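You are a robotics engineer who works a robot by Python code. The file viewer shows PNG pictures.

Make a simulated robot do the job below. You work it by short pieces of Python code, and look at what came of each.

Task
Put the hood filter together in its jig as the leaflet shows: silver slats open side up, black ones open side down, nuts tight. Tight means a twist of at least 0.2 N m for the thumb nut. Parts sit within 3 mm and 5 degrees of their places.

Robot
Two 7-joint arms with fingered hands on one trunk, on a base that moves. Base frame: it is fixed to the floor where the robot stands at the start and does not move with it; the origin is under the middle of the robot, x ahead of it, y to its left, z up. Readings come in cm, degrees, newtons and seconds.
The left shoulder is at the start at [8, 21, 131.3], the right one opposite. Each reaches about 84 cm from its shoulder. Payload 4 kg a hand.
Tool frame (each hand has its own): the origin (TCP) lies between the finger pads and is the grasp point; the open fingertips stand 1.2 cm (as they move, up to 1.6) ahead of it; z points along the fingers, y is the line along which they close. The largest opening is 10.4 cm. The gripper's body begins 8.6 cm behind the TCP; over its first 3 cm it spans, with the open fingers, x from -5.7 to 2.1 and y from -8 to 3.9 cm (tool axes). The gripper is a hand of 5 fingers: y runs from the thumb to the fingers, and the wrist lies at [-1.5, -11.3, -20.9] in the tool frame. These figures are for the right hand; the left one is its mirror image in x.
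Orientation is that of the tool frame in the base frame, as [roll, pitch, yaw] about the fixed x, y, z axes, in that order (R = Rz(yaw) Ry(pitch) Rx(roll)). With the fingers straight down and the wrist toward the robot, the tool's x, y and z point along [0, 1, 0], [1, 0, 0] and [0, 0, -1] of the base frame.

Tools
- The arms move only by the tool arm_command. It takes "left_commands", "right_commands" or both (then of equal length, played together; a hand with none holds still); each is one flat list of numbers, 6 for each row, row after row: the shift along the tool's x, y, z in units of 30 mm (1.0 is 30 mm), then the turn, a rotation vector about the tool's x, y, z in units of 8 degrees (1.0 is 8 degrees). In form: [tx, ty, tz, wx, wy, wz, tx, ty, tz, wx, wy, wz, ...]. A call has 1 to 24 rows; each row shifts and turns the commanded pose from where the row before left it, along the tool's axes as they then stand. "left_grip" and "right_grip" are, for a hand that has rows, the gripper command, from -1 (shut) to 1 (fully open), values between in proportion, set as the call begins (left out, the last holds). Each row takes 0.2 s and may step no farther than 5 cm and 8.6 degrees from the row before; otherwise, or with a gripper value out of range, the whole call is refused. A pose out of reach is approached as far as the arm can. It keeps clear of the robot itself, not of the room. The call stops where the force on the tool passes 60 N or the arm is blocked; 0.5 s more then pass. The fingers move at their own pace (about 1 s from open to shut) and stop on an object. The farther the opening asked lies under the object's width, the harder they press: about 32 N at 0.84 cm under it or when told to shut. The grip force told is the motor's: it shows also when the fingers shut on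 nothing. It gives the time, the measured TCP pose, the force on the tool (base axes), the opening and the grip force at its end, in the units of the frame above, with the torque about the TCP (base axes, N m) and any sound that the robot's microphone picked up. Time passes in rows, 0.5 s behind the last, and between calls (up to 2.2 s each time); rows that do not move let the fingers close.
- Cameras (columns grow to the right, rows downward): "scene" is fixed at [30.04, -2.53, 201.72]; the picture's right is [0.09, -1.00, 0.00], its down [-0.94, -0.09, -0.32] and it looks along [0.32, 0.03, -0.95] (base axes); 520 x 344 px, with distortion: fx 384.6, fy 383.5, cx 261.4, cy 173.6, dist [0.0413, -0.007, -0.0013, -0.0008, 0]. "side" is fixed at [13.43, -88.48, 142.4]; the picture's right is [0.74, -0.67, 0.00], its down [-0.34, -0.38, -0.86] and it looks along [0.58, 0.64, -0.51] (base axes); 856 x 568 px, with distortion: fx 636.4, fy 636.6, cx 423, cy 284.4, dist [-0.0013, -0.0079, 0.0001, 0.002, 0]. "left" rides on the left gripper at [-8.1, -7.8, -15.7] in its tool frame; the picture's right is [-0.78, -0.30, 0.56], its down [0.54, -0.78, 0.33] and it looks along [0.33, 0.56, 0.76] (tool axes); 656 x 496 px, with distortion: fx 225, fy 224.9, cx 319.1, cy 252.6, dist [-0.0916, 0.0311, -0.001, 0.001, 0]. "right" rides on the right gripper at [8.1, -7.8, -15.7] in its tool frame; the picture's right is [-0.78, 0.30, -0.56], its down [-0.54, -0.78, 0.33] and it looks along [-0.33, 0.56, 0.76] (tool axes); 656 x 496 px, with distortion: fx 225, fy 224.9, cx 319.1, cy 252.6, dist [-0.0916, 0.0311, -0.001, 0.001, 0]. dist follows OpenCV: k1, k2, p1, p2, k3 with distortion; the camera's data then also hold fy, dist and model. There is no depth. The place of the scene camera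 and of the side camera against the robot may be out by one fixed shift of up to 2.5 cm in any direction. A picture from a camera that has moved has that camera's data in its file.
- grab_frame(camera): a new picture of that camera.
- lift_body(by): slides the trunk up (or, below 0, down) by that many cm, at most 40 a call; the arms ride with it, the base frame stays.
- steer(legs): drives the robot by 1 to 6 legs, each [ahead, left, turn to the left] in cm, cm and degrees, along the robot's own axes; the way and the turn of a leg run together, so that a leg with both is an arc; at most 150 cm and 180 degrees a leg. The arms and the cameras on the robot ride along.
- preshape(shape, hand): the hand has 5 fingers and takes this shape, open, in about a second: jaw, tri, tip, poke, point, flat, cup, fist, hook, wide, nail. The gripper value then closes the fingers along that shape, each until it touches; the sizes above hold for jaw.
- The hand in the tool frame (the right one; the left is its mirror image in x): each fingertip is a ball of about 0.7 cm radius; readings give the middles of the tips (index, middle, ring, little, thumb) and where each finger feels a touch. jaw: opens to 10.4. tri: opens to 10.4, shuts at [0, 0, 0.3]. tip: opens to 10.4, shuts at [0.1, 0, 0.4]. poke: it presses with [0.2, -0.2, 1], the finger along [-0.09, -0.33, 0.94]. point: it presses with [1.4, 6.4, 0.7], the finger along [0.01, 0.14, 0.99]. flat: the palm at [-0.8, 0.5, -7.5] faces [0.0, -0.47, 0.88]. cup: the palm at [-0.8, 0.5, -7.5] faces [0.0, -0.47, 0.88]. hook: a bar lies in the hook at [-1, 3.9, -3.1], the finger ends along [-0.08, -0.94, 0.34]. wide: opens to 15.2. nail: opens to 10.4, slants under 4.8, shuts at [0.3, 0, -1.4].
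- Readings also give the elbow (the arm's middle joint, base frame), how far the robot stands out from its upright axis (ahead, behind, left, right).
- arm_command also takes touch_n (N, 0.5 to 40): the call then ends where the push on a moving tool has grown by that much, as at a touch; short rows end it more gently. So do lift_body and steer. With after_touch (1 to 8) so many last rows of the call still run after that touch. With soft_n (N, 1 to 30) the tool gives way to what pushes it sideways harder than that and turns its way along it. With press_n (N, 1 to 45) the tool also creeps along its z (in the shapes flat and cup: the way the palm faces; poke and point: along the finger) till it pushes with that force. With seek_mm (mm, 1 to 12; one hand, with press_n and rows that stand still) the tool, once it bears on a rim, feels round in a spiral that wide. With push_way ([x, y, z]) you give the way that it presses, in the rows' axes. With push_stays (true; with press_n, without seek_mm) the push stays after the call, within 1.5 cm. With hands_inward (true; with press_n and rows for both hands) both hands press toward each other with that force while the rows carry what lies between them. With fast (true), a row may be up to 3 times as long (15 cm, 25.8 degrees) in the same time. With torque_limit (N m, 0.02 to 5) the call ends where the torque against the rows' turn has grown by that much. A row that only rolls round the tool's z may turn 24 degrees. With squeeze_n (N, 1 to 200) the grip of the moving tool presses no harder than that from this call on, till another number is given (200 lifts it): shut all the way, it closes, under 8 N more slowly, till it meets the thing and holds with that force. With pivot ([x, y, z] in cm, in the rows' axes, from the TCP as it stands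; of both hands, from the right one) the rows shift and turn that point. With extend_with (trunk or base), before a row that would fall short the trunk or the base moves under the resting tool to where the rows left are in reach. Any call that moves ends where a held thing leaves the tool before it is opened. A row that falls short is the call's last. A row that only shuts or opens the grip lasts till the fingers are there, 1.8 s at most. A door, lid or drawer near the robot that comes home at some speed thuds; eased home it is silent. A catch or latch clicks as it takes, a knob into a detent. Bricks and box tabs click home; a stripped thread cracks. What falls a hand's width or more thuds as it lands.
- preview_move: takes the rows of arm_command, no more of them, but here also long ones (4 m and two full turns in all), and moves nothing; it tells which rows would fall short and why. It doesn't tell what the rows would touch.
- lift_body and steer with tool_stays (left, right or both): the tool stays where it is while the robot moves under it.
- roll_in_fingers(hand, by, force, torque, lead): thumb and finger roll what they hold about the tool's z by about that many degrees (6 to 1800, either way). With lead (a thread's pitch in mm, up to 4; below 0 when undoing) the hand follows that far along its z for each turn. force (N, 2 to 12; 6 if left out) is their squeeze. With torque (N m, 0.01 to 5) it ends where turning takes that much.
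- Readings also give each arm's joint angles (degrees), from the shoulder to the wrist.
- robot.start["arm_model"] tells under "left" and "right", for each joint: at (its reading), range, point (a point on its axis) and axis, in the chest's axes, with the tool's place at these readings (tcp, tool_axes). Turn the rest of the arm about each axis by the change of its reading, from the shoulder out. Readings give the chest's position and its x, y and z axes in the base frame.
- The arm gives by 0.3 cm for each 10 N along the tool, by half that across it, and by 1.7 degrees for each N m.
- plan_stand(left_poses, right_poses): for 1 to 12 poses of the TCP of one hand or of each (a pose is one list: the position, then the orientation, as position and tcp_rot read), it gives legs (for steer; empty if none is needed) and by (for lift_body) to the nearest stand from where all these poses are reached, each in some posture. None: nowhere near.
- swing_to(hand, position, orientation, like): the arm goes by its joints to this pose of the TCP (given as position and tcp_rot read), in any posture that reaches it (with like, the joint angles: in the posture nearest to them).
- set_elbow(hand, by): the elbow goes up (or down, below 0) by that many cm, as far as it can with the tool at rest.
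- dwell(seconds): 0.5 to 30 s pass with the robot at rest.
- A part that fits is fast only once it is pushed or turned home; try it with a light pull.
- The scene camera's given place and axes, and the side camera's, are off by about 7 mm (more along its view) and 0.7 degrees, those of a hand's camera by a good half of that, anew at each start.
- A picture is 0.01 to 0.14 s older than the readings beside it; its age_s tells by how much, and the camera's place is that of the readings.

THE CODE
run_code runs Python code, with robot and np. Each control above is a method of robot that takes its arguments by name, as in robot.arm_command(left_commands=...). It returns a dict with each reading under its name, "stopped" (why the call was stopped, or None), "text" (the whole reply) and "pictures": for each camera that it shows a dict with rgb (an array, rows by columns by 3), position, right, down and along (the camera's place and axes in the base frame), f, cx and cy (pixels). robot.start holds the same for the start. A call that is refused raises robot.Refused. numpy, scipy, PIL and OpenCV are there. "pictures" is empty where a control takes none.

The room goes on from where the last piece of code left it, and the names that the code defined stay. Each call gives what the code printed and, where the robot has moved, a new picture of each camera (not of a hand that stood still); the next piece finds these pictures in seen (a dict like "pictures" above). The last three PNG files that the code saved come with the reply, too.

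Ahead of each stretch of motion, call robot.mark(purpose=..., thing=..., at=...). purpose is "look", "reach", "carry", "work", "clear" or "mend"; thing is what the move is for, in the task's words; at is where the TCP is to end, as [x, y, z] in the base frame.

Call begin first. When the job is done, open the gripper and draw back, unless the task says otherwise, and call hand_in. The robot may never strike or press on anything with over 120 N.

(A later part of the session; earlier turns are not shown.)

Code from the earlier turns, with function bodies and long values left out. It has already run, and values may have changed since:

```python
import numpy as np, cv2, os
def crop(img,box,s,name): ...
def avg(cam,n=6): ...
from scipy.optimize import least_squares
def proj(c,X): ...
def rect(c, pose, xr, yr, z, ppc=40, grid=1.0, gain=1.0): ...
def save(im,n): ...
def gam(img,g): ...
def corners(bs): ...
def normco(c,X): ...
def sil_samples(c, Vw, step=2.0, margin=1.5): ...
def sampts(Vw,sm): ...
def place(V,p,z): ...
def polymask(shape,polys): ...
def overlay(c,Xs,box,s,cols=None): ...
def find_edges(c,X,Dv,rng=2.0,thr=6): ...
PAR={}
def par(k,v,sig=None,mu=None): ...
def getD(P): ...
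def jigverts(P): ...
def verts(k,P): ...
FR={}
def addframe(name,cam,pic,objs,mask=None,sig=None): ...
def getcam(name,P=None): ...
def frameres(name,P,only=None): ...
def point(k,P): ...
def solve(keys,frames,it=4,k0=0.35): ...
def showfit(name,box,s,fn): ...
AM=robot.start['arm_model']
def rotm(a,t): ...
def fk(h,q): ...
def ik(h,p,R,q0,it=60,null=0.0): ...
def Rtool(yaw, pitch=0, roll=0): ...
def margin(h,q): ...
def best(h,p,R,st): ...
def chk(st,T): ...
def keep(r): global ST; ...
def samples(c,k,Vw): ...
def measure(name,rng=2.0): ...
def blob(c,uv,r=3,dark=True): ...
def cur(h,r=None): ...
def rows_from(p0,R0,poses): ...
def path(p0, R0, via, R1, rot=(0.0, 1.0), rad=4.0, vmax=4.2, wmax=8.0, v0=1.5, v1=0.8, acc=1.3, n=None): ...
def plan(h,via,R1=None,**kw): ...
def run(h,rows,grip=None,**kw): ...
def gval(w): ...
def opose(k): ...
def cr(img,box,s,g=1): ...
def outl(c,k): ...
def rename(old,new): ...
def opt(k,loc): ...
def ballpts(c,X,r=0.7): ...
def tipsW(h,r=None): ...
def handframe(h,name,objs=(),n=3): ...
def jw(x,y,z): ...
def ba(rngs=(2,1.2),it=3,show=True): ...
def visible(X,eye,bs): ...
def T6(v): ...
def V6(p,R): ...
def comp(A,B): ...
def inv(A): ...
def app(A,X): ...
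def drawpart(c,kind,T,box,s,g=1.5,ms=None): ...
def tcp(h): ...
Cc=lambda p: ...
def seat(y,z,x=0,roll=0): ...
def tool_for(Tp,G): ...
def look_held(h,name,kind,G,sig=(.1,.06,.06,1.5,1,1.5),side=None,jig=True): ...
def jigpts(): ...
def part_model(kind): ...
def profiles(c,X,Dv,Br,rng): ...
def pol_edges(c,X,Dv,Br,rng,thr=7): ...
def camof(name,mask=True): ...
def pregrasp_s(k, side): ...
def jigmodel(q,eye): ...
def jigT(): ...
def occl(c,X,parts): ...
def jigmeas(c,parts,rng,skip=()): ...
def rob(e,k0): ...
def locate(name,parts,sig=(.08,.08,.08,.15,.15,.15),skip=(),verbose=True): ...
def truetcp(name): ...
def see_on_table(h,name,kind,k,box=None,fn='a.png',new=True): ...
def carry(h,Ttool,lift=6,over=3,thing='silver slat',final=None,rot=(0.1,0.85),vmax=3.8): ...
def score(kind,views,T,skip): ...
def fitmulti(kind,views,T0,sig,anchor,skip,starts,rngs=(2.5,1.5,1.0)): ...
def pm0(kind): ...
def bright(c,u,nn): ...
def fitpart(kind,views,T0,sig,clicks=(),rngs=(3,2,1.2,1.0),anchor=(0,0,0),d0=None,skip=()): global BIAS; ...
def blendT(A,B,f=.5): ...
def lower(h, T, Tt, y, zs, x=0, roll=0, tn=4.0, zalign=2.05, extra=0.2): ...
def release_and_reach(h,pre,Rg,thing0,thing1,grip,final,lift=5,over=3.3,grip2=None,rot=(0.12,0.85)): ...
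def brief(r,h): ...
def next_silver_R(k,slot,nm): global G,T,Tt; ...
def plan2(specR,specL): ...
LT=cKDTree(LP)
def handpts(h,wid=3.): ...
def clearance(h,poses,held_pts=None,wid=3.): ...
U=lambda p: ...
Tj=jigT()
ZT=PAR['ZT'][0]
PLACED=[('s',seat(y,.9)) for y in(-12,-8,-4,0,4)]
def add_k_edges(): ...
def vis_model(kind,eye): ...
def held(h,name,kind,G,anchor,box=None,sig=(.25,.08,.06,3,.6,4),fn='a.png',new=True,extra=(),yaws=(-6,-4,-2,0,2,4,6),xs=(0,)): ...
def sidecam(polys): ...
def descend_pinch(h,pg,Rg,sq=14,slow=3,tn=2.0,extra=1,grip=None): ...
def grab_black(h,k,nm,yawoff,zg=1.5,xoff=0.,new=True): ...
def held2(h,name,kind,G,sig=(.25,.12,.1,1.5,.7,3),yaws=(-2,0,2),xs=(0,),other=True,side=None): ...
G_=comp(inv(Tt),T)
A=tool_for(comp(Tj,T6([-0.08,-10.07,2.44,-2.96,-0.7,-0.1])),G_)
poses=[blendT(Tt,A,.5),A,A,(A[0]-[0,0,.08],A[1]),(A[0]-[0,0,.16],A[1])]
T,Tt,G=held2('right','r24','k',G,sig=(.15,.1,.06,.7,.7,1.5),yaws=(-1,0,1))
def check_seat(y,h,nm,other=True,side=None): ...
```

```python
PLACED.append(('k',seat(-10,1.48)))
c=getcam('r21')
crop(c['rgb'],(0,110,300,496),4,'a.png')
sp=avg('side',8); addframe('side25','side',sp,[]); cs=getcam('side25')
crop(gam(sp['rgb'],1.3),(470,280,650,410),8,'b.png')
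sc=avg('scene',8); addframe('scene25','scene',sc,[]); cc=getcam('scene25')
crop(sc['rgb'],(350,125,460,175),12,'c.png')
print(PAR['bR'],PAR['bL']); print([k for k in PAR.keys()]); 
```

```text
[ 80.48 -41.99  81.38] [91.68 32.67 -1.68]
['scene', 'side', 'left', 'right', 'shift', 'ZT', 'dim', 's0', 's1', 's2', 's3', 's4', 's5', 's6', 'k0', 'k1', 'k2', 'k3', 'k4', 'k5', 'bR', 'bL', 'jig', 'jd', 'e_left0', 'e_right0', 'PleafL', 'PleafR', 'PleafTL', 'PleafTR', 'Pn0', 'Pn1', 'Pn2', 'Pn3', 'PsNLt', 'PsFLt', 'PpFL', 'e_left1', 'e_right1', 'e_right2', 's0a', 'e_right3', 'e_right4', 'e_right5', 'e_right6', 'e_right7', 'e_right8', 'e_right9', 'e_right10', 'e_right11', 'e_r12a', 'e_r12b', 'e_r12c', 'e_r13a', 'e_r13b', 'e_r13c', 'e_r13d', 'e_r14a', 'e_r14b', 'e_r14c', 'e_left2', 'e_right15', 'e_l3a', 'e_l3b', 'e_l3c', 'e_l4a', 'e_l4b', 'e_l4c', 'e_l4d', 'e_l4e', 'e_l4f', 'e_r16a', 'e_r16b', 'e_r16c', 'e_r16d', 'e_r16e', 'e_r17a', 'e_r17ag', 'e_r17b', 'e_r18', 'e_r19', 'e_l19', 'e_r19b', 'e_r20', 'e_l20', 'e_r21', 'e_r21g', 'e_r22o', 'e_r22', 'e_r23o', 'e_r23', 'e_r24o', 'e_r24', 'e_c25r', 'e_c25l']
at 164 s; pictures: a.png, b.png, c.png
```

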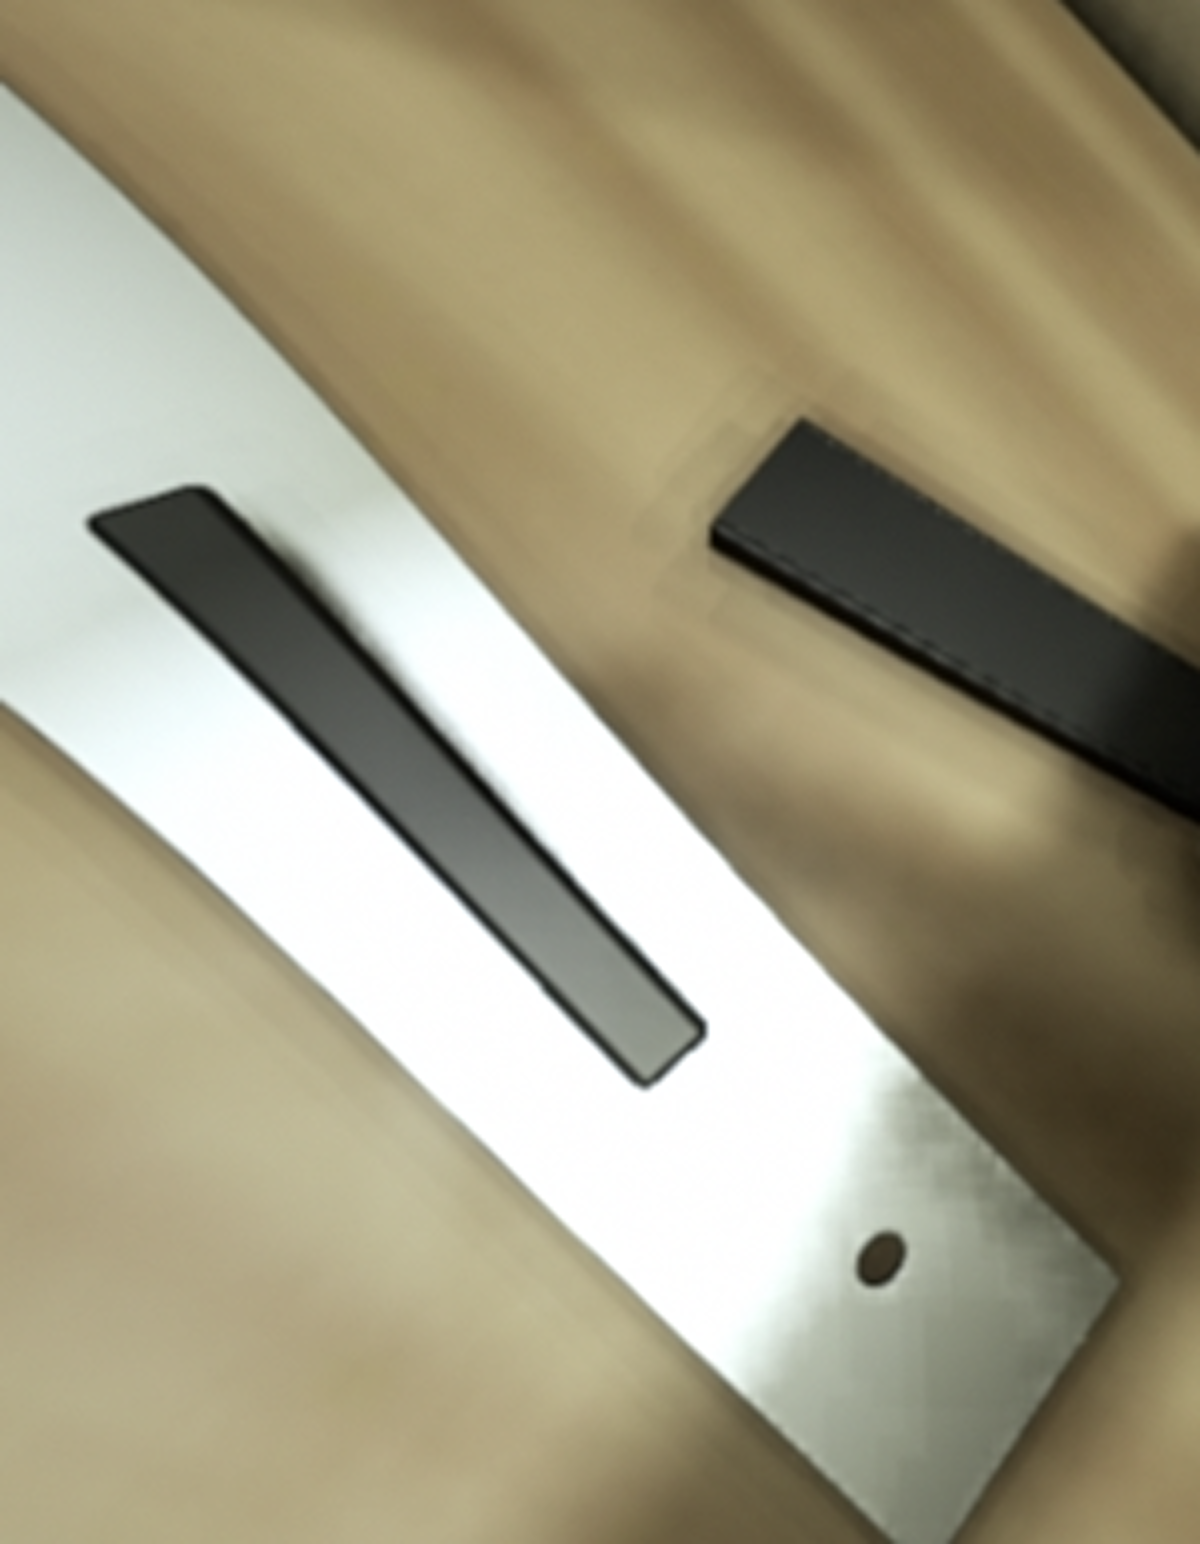

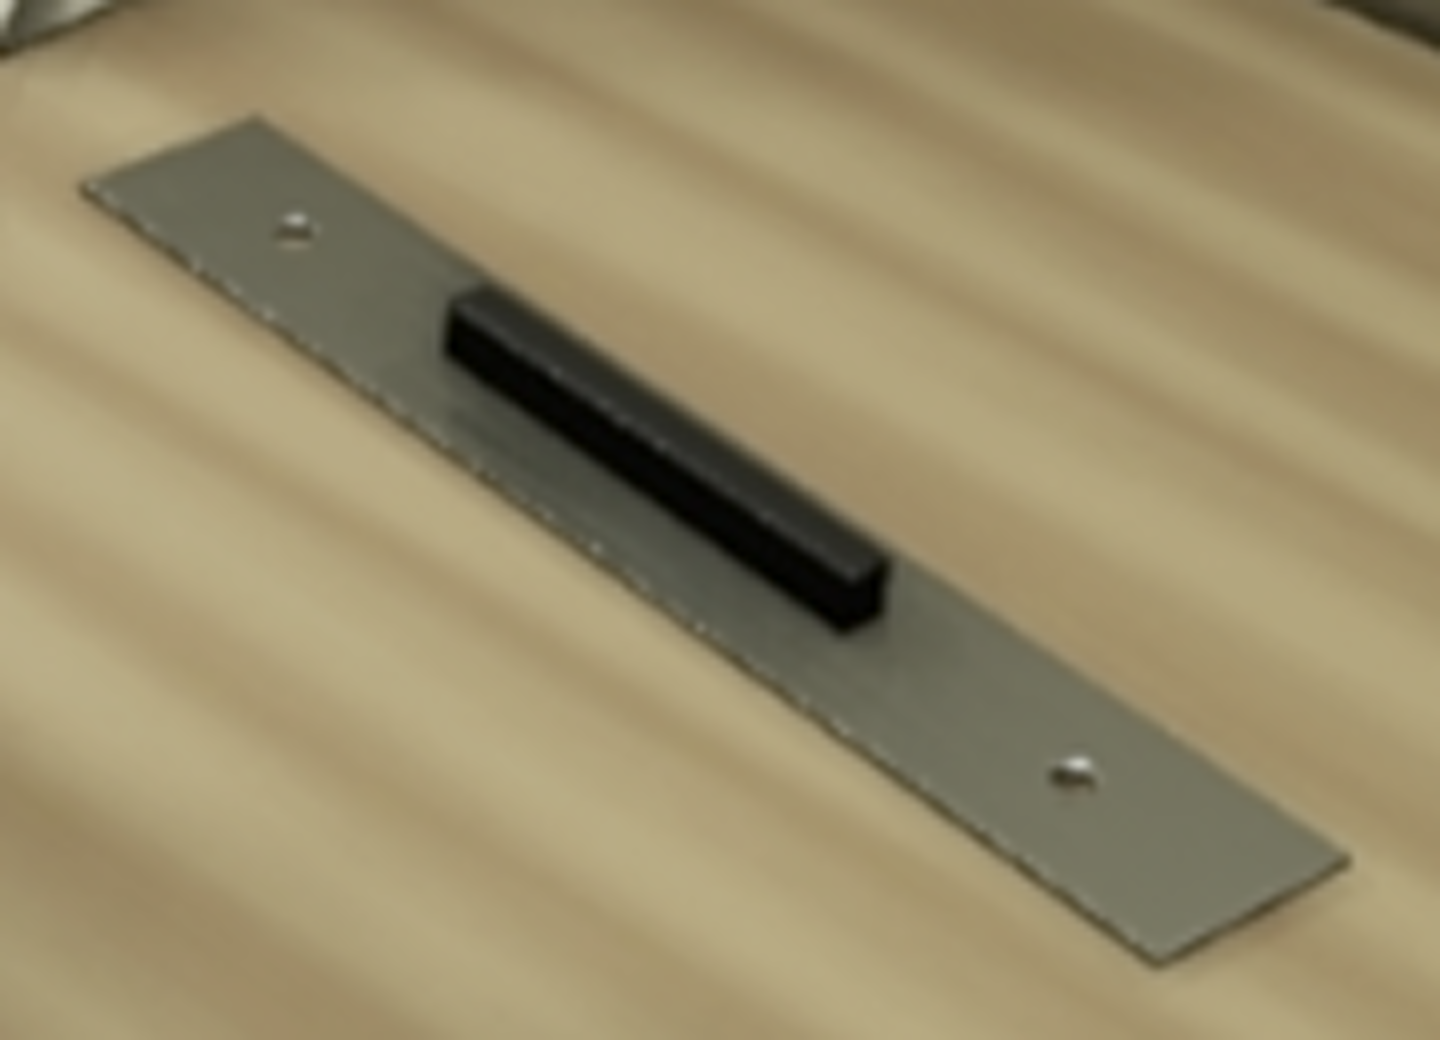

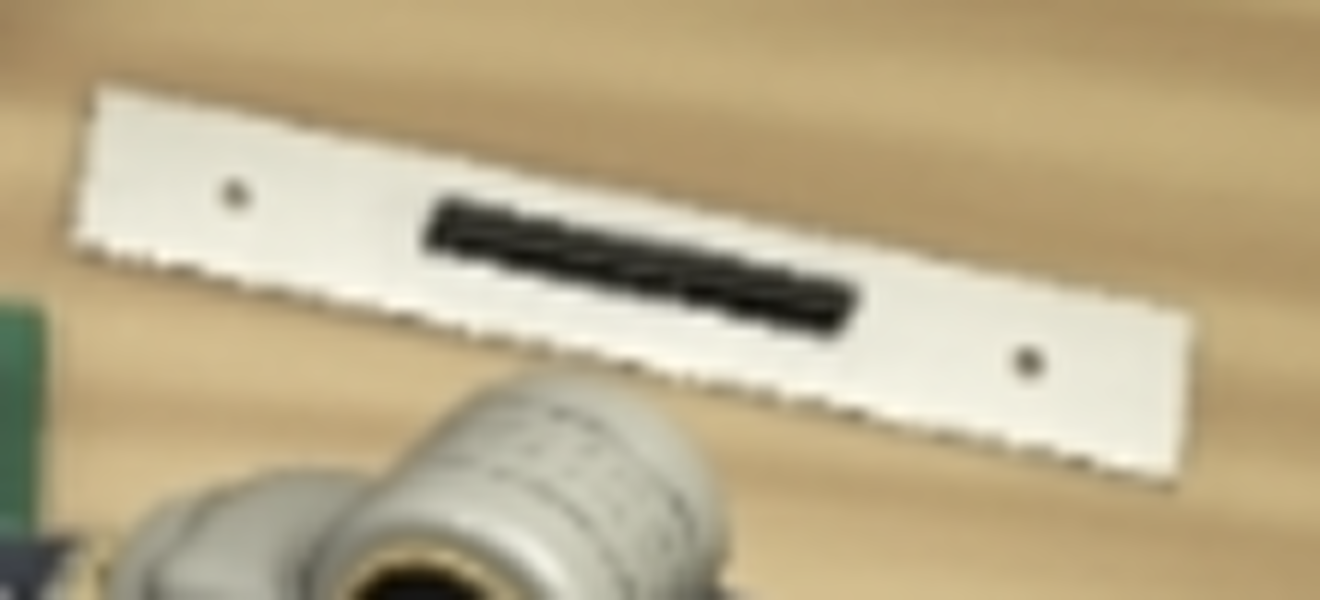

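```python
ims=[]
for nm in ('r21','r21g','side25','scene25'):
    c=getcam(nm); ims.append(rect(c,PAR['bR'],(-16,16),(-4,4),ZT+0.2,ppc=45,grid=1))
save(np.hstack(ims),'a.png')
```

```text
at 164 s; pictures: a.png
```

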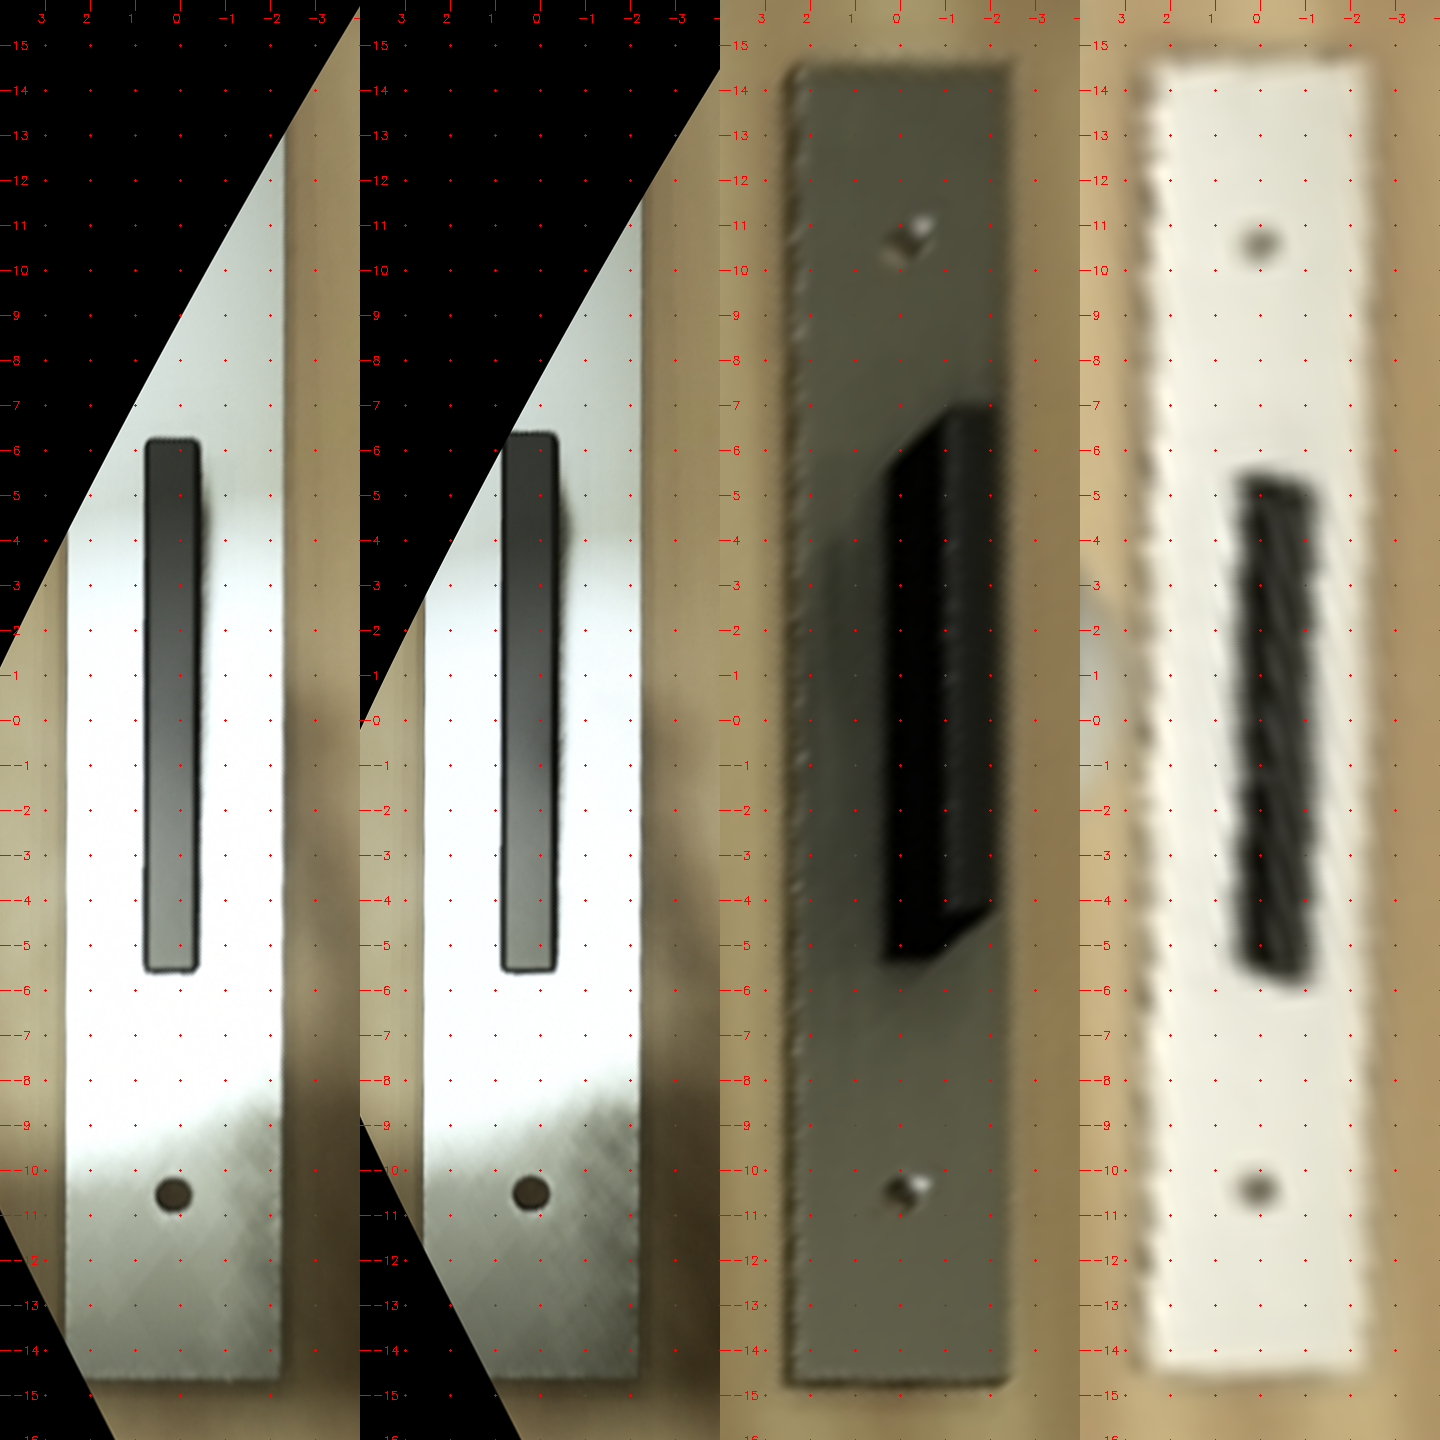

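```python
names=[k for k in FR if 'e_'+k in PAR and FR[k]['cam'] in('left','right')]
SJ={'NR':(-13.3,-10.6),'NL':(-13.3,10.6),'FR':(13.3,-10.6),'FL':(13.3,10.6)}
def studpts(xy,z0=2.65,z1=4.3,r=.3):
    t=np.linspace(0,2*np.pi,16,endpoint=False)
    return np.vstack([np.c_[xy[0]+r*np.cos(t),xy[1]+r*np.sin(t),np.full(16,z)] for z in(z0,z1)])
def tile(c,Xw,half=14,s=9,g=1.0,lab=''):
    u=proj(c,Xw.mean(0)); x0,y0=int(u[0])-half,int(u[1])-half
    if x0<0 or y0<0 or x0+2*half>c['rgb'].shape[1] or y0+2*half>c['rgb'].shape[0]: return np.zeros((2*half*s,2*half*s,3),np.uint8)
    c=dict(c);c['rgb']=gam(c['rgb'],g)
    im=overlay(c,[Xw],(x0,y0,x0+2*half,y0+2*half),s); cv2.putText(im,lab,(3,14),0,.5,(255,255,0),1); return im
print(names)
use=['r12c','r14c','r16d','r18','r22','r24']
rowsI=[np.hstack([tile(getcam(n),app(Tj,studpts(SJ[k])),lab=n+k) for n in use]) for k in SJ]
save(np.vstack(rowsI),'a.png')
use=['l3b','l3c','l4b','l4e','l19','r24o']
rowsI=[np.hstack([tile(getcam(n),app(Tj,studpts(SJ[k])),lab=n+k) for n in use]) for k in SJ]
save(np.vstack(rowsI),'b.png')
```

```text
['left0', 'right0', 'left1', 'right1', 'right2', 'right3', 'right4', 'right5', 'right6', 'right7', 'right8', 'right9', 'right10', 'right11', 'r12a', 'r12b', 'r12c', 'r13a', 'r13b', 'r13c', 'r13d', 'r14a', 'r14b', 'r14c', 'left2', 'right15', 'l3a', 'l3b', 'l3c', 'l4a', 'l4b', 'l4c', 'l4d', 'l4e', 'l4f', 'r16a', 'r16b', 'r16c', 'r16d', 'r16e', 'r17a', 'r17ag', 'r17b', 'r18', 'r19', 'l19', 'r19b', 'r20', 'l20', 'r21', 'r21g', 'r22o', 'r22', 'r23o', 'r23', 'r24o', 'r24', 'c25r', 'c25l']
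at 164 s; pictures: a.png, b.png
```

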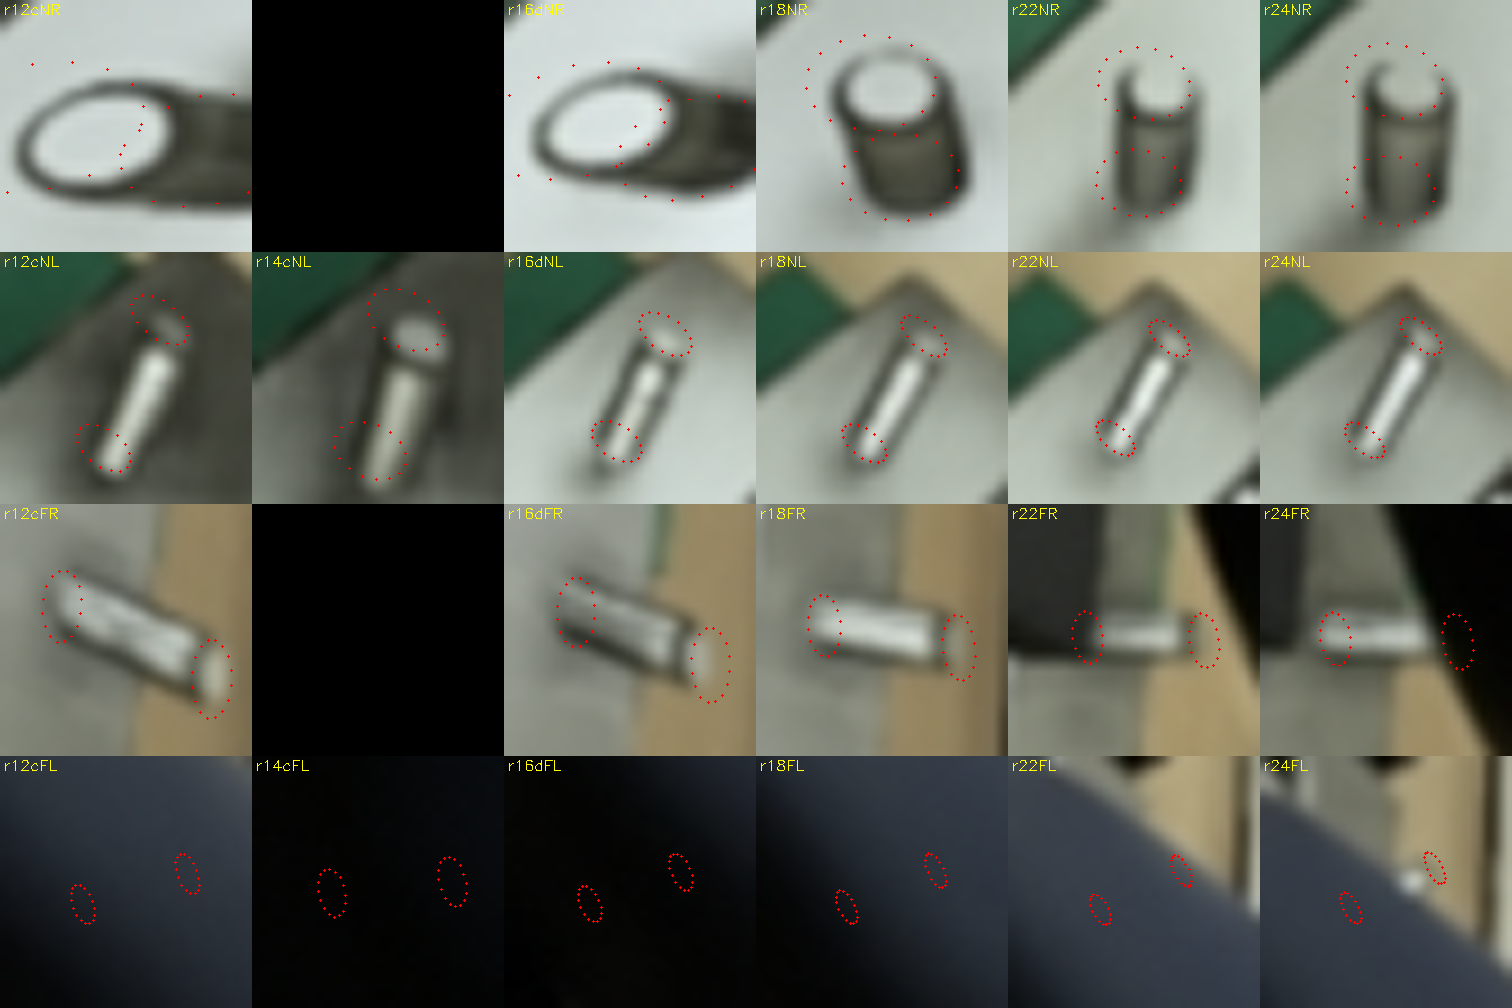

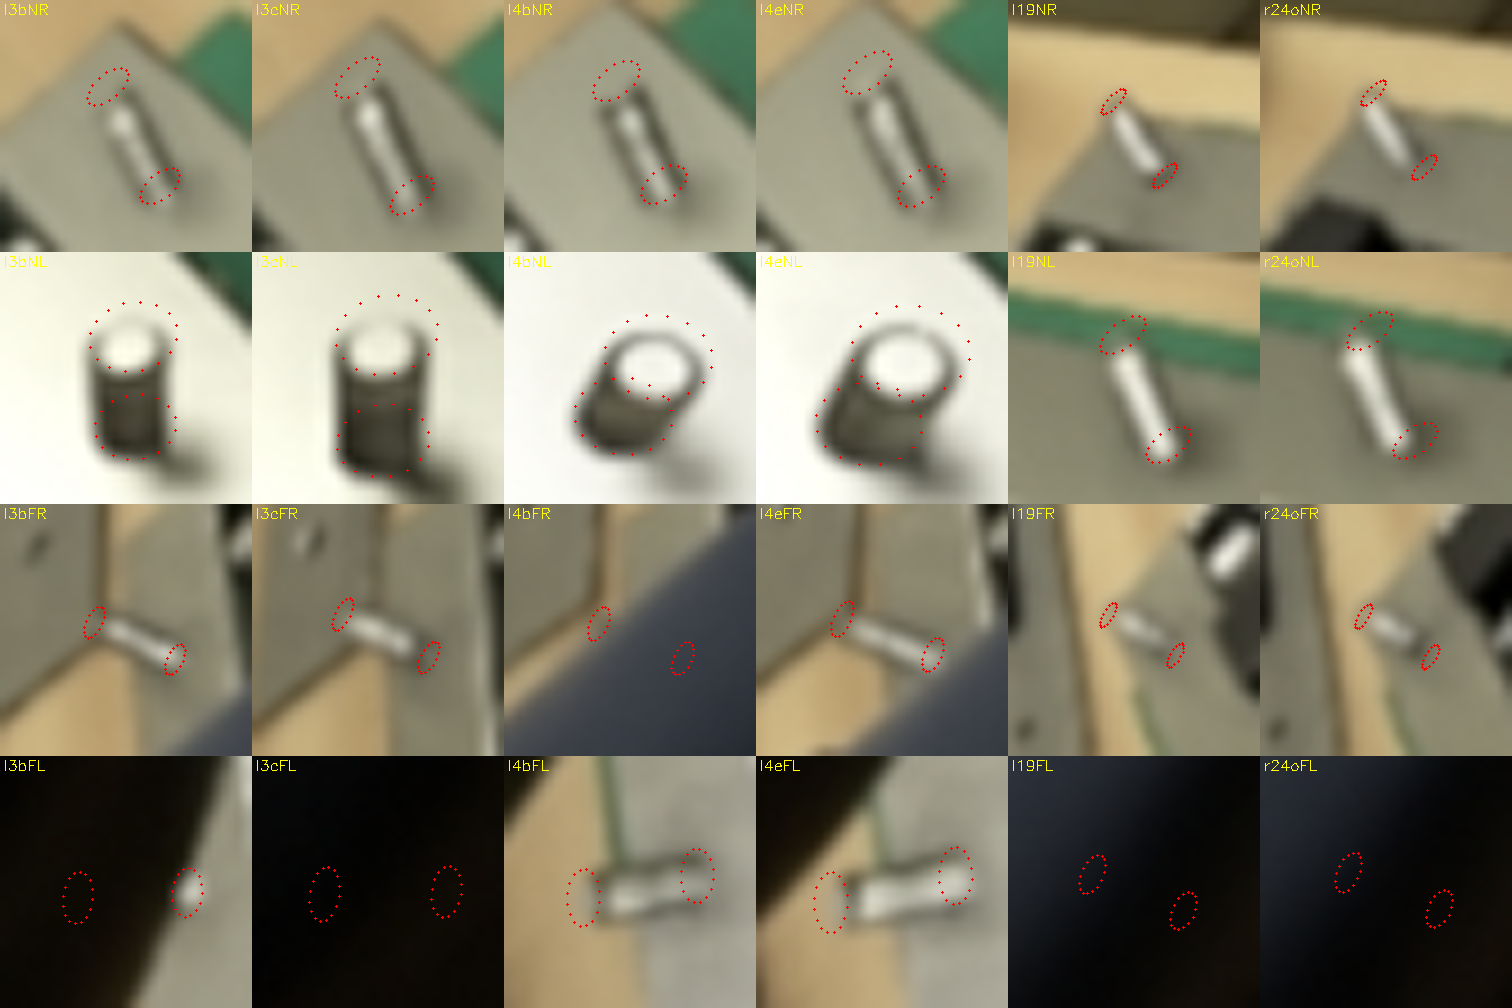

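```python
CL={'NR':{'r12c':(98,137),'r16d':(99,121),'r18':(133,90),'r22':(152,86),'r24':(151,87)},
'NL':{'r12c':(167,76),'r14c':(166,83),'r16d':(161,91),'r18':(169,90),'r22':(163,91),'l3b':(128,97),'l3c':(129,97),'l4b':(149,118),'l4e':(149,113)},
'FR':{'r12c':(212,172),'r16d':(195,156),'r18':(200,140)},
'FL':{'l4b':(81,144),'l4e':(80,147)}}
obs=[]
for k in CL:
    for n,t in CL[k].items():
        c=getcam(n);u=proj(c,app(Tj,studpts(SJ[k])).mean(0)); uv=np.array([int(u[0])-14,int(u[1])-14])+(np.array(t)+.5)/9-.5
        obs.append((k,c,uv))
ks=list(SJ)
def f(x):
    return np.concatenate([proj(c,app(Tj,np.array([x[2*ks.index(k)],x[2*ks.index(k)+1],x[8]])))-uv for k,c,uv in obs])
s_=least_squares(f,np.r_[np.array(list(SJ.values())).ravel(),4.2]);print(s_.x,np.round(s_.fun.reshape(-1,2),1).tolist())
sp=avg('side',6)
crop(gam(sp['rgb'],1.3),(425,190,495,275),12,'a.png')
c=getcam('r22');crop(c['rgb'],(440,170,656,310),6,'b.png')
```

```text
[-13.2  -10.56 -13.24  10.65  13.34 -10.59  13.34  10.62   4.22] [[-1.6, -0.9], [1.4, 0.1], [0.6, 0.2], [-0.1, 0.7], [-0.1, 0.4], [-0.3, 0.0], [-0.5, -0.7], [0.5, -0.2], [0.2, 0.2], [0.1, 0.3], [0.1, 0.1], [0.0, 0.1], [-0.2, -0.0], [-0.3, 0.1], [-0.6, -0.3], [0.8, 0.1], [-0.2, 0.2], [0.2, -0.1], [-0.2, 0.1]]
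at 164 s; pictures: a.png, b.png
```

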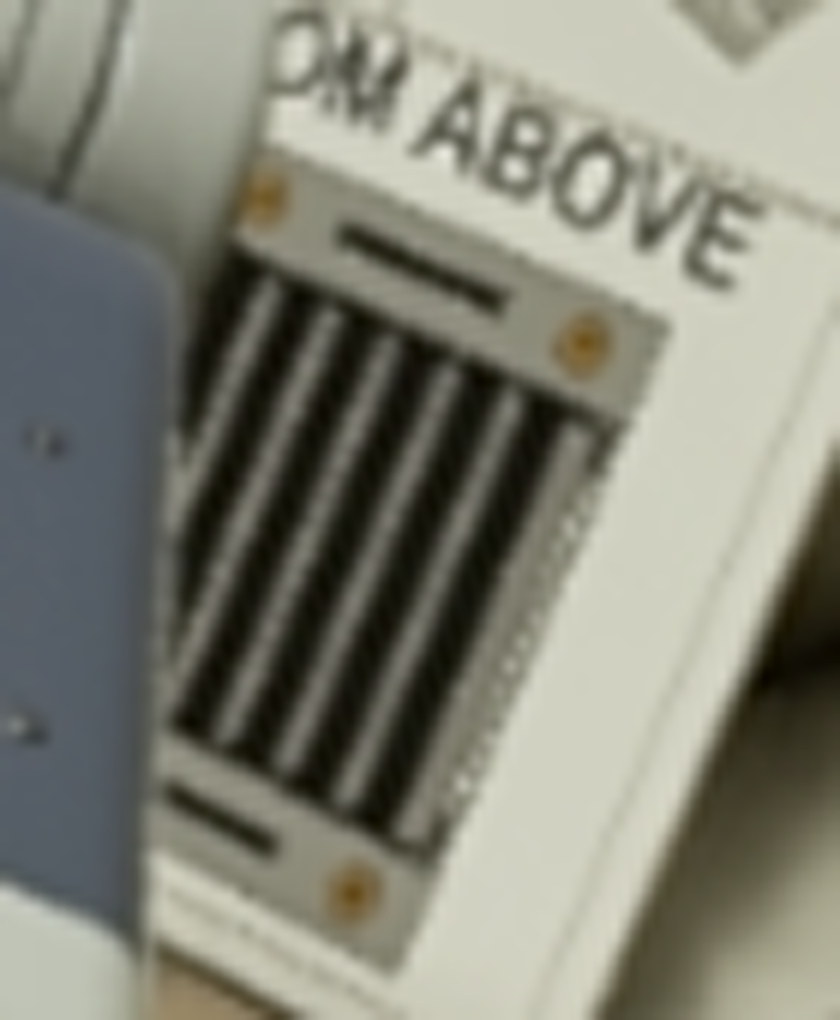

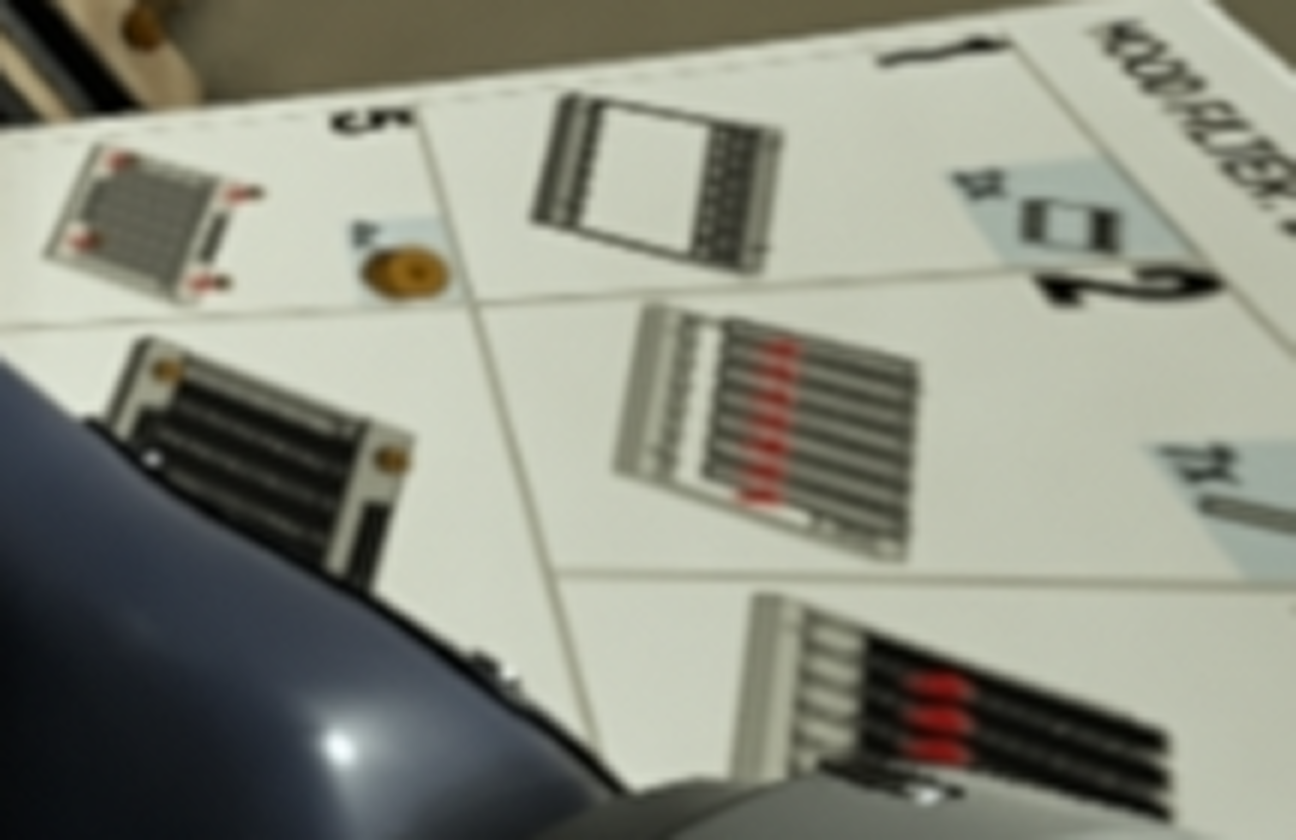

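```python
STUD={'NR':(-13.22,-10.57),'NL':(-13.23,10.63),'FR':(13.32,-10.59),'FL':(13.32,10.62)}
SW={k:app(Tj,np.array([*v,4.22])) for k,v in STUD.items()};print(SW)
print(AM['left']['rg'],AM['right']['rg'])
print(LT.data.min(0),LT.data.max(0),len(LT.data))
TG=[('left','k4',[78.7,42.6,86.5],-2),('left','k5',[86,23,86.5],0),('left','slot6',[62.2,-3.7,88.7],-1),('left','slot10',[54.5,0.5,88.7],-1),
('left','bL',[91.7,32.7,86.5],-2),('left','barF',[75.4,-10,89],88.6),('right','bR',[80.5,-42,86.5],81),('right','barN',[48.8,-9.4,89],88.6),
('left','n3',[99.5,43.4,86.2],70),('left','n1',[53.5,39,86.2],45),('left','n2',[51,45.3,86.2],45),('right','n0',[48.4,-44,86.2],120),
('left','FL',[75.6,.6,89],45),('left','FR',[75.1,-20.6,89],45),('left','NL',[49.1,1.3,89],30),('left','NR',[48.6,-20,89],10),('right','NR',[48.6,-20,89],140),('right','FR',[75.1,-20.6,89],130)]
for st in [(26,5,0,131.3),(20,2,0,131.3)]:
    chk(st,TG)
```

```text
{'NR': array([ 48.59, -19.93,  89.21]), 'NL': array([49.09,  1.27, 89.21]), 'FR': array([ 75.12, -20.58,  89.21]), 'FL': array([75.63,  0.62, 89.21])}
[[-107.  107.]
 [ -66.  124.]
 [-147.  147.]
 [   2.  147.]
 [-164.  164.]
 [-115.  115.]
 [-172.  172.]] [[-107.  107.]
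 [ -66.  124.]
 [-147.  147.]
 [   2.  147.]
 [-164.  164.]
 [-115.  115.]
 [-172.  172.]]
[ 82.91 -23.26  85.45] [ 99.29  19.42 111.73] 2700
(26, 5, 0, 131.3)
  left k4 (-2,) err 0.0 margin 9 [  31.   61.    3.   11.   28.  -94. -127.] [ 56.  39. 115.]
  left k5 (0,) err 0.0 margin 11 [   8.   60.   12.   13.   26.  -82. -109.] [ 59.  29. 115.]
  left slot6 (-1,) err 0.0 margin 53 [ 20.  35. -80.  86.  56. -62. -37.] [ 49.  34. 107.]
  left slot10 (-1,) err 0.0 margin 43 [  48.   29. -104.  103.   48.  -63.  -34.] [ 43.  38. 105.]
  left bL (-2,) err 27.5 margin 2 [   6.   83.  -36.    4.   76.  -79. -134.] [ 63.  30. 126.]
  left barF (88.6,) err 0.0 margin 48 [-59.  36.  19.  59. -37. -66.  46.] [ 42.  12. 106.]
  right bR (81,) err 0.0 margin 55 [ 30.  31.  10.  61.  15. -60. -36.] [ 46. -23. 105.]
  right barN (88.6,) err 0.0 margin 18 [-44. -48.  -4. 129. -35. -59.  61.] [ 17. -33. 113.]
  left n3 (70,) err 20.6 margin 2 [ 30.  78.  32.   4.   1. -33. -63.] [ 60.  39. 124.]
  left n1 (45,) err 0.0 margin 32 [-38. -34.  68. 101.  67. -77. -77.] [ 19.  35. 107.]
  left n2 (45,) err 0.0 margin 3 [  63.    5.    8.   92.   35. -112. -107.] [ 35.  26. 101.]
  right n0 (120,) err 0.0 margin 6 [  73.   15.   11.   82.   33. -109. -106.] [ 36. -22. 102.]
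  left FL (45,) err 0.0 margin 60 [ 18.  37. -71.  79.  31. -55.   6.] [ 50.  33. 107.]
  left FR (45,) err 0.0 margin 38 [-54.  48.  16.  40. -10. -50.  -2.] [ 46.   9. 110.]
  left NL (30,) err 0.0 margin 30 [  8. -29. -41. 117.   3. -63. -37.] [ 18.  25. 106.]
  left NR (10,) err 0.0 margin 59 [-22.  37. -75.  81.  26. -56.  17.] [ 51.  21. 107.]
  right NR (140,) err 0.0 margin 27 [-10. -37.  40. 120.  59. -80. -77.] [ 15. -18. 108.]
  right FR (130,) err 0.0 margin 40 [ 57.  22. -48.  85.  44. -75. -50.] [ 38. -25. 103.]
(20, 2, 0, 131.3)
  left k4 (-2,) err 24.5 margin 2 [  20.   81.  -40.    4.   74.  -86. -143.] [ 55.  34. 125.]
  left k5 (0,) err 22.4 margin 2 [   9.   83.   -8.    4.   48.  -70. -121.] [ 57.  28. 126.]
  left slot6 (-1,) err 0.0 margin 53 [ 20.  41. -75.  76.  66. -62. -48.] [ 46.  31. 108.]
  left slot10 (-1,) err 0.0 margin 47 [ 44.  30. -91.  96.  56. -68. -46.] [ 38.  35. 105.]
  left bL (-2,) err 40.5 margin 2 [   3.   91.  -34.    4.   75.  -78. -142.] [ 58.  26. 130.]
  left barF (88.6,) err 0.0 margin 50 [-37.  40.  -9.  52. -21. -65.  48.] [ 43.  13. 107.]
  right bR (81,) err 0.0 margin 48 [ 52.  46. -55.  50.  39. -46.  -5.] [ 40. -36. 110.]
  right barN (88.6,) err 0.0 margin 23 [-16. -33. -14. 124. -28. -60.  35.] [ 11. -25. 107.]
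  left n3 (70,) err 27.4 margin 2 [ 26.  88.   9.   4.  33. -31. -73.] [ 55.  36. 129.]
  left n1 (45,) err 0.0 margin 15 [  62.    7.   -9.   90.   38. -100.  -92.] [ 29.  25. 101.]
  left n2 (45,) err 0.0 margin 10 [  71.   15.  -10.   82.   39. -105.  -99.] [ 30.  29. 102.]
  right n0 (120,) err 0.0 margin 13 [  67.   12.    4.   85.   36. -102.  -95.] [ 30. -23. 102.]
  left FL (45,) err 0.0 margin 64 [ 16.  44. -67.  67.  43. -51.  -5.] [ 47.  31. 109.]
  left FR (45,) err 0.0 margin 27 [-46.  54.  21.  29.  -9. -45. -12.] [ 44.   6. 112.]
  left NL (30,) err 0.0 margin 33 [ 26. -22. -44. 114.  11. -72. -48.] [ 16.  19. 104.]
  left NR (10,) err 0.0 margin 60 [-12.  38. -74.  81.  33. -55.   4.] [ 46.  21. 107.]
  right NR (140,) err 0.0 margin 30 [ -8. -24.  32. 117.  47. -84. -70.] [ 15. -20. 104.]
  right FR (130,) err 0.0 margin 54 [ 53.  40. -68.  73.  58. -59. -36.] [ 38. -35. 108.]
at 164 s; pictures: none, as the robot has not moved
```

```python
p0,R0=cur('right'); w=np.array([65,-33,95.])
robot.mark(purpose='clear',thing='black slat',at=[65,-33,95])
r=run('right',plan('right',[p0+[0,0,5],w],Rtool(172),rot=(0.3,1),rad=[4],v0=0.7,vmax=3.5))
T,d,n=see_on_table('left','l26','k','k3',(220,185,490,400),'b.png')
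```

```text
t 166.1 right [ 64.99 -32.93  94.73] [-180.0, -0.2, 172.1] F [-1.0, 0.2, -0.8] w 3.14 gf 0.2 q [ 60  28 -75 103  60 -88 -54] | stop: 
seen k3 [-0.04 -0.06  0.02 -0.01 -0.01 -0.01] [ 69.16  14.21  85.    -0.01  -0.01 -17.11] n 140
at 166 s; pictures: scene, right, side, b.png
```

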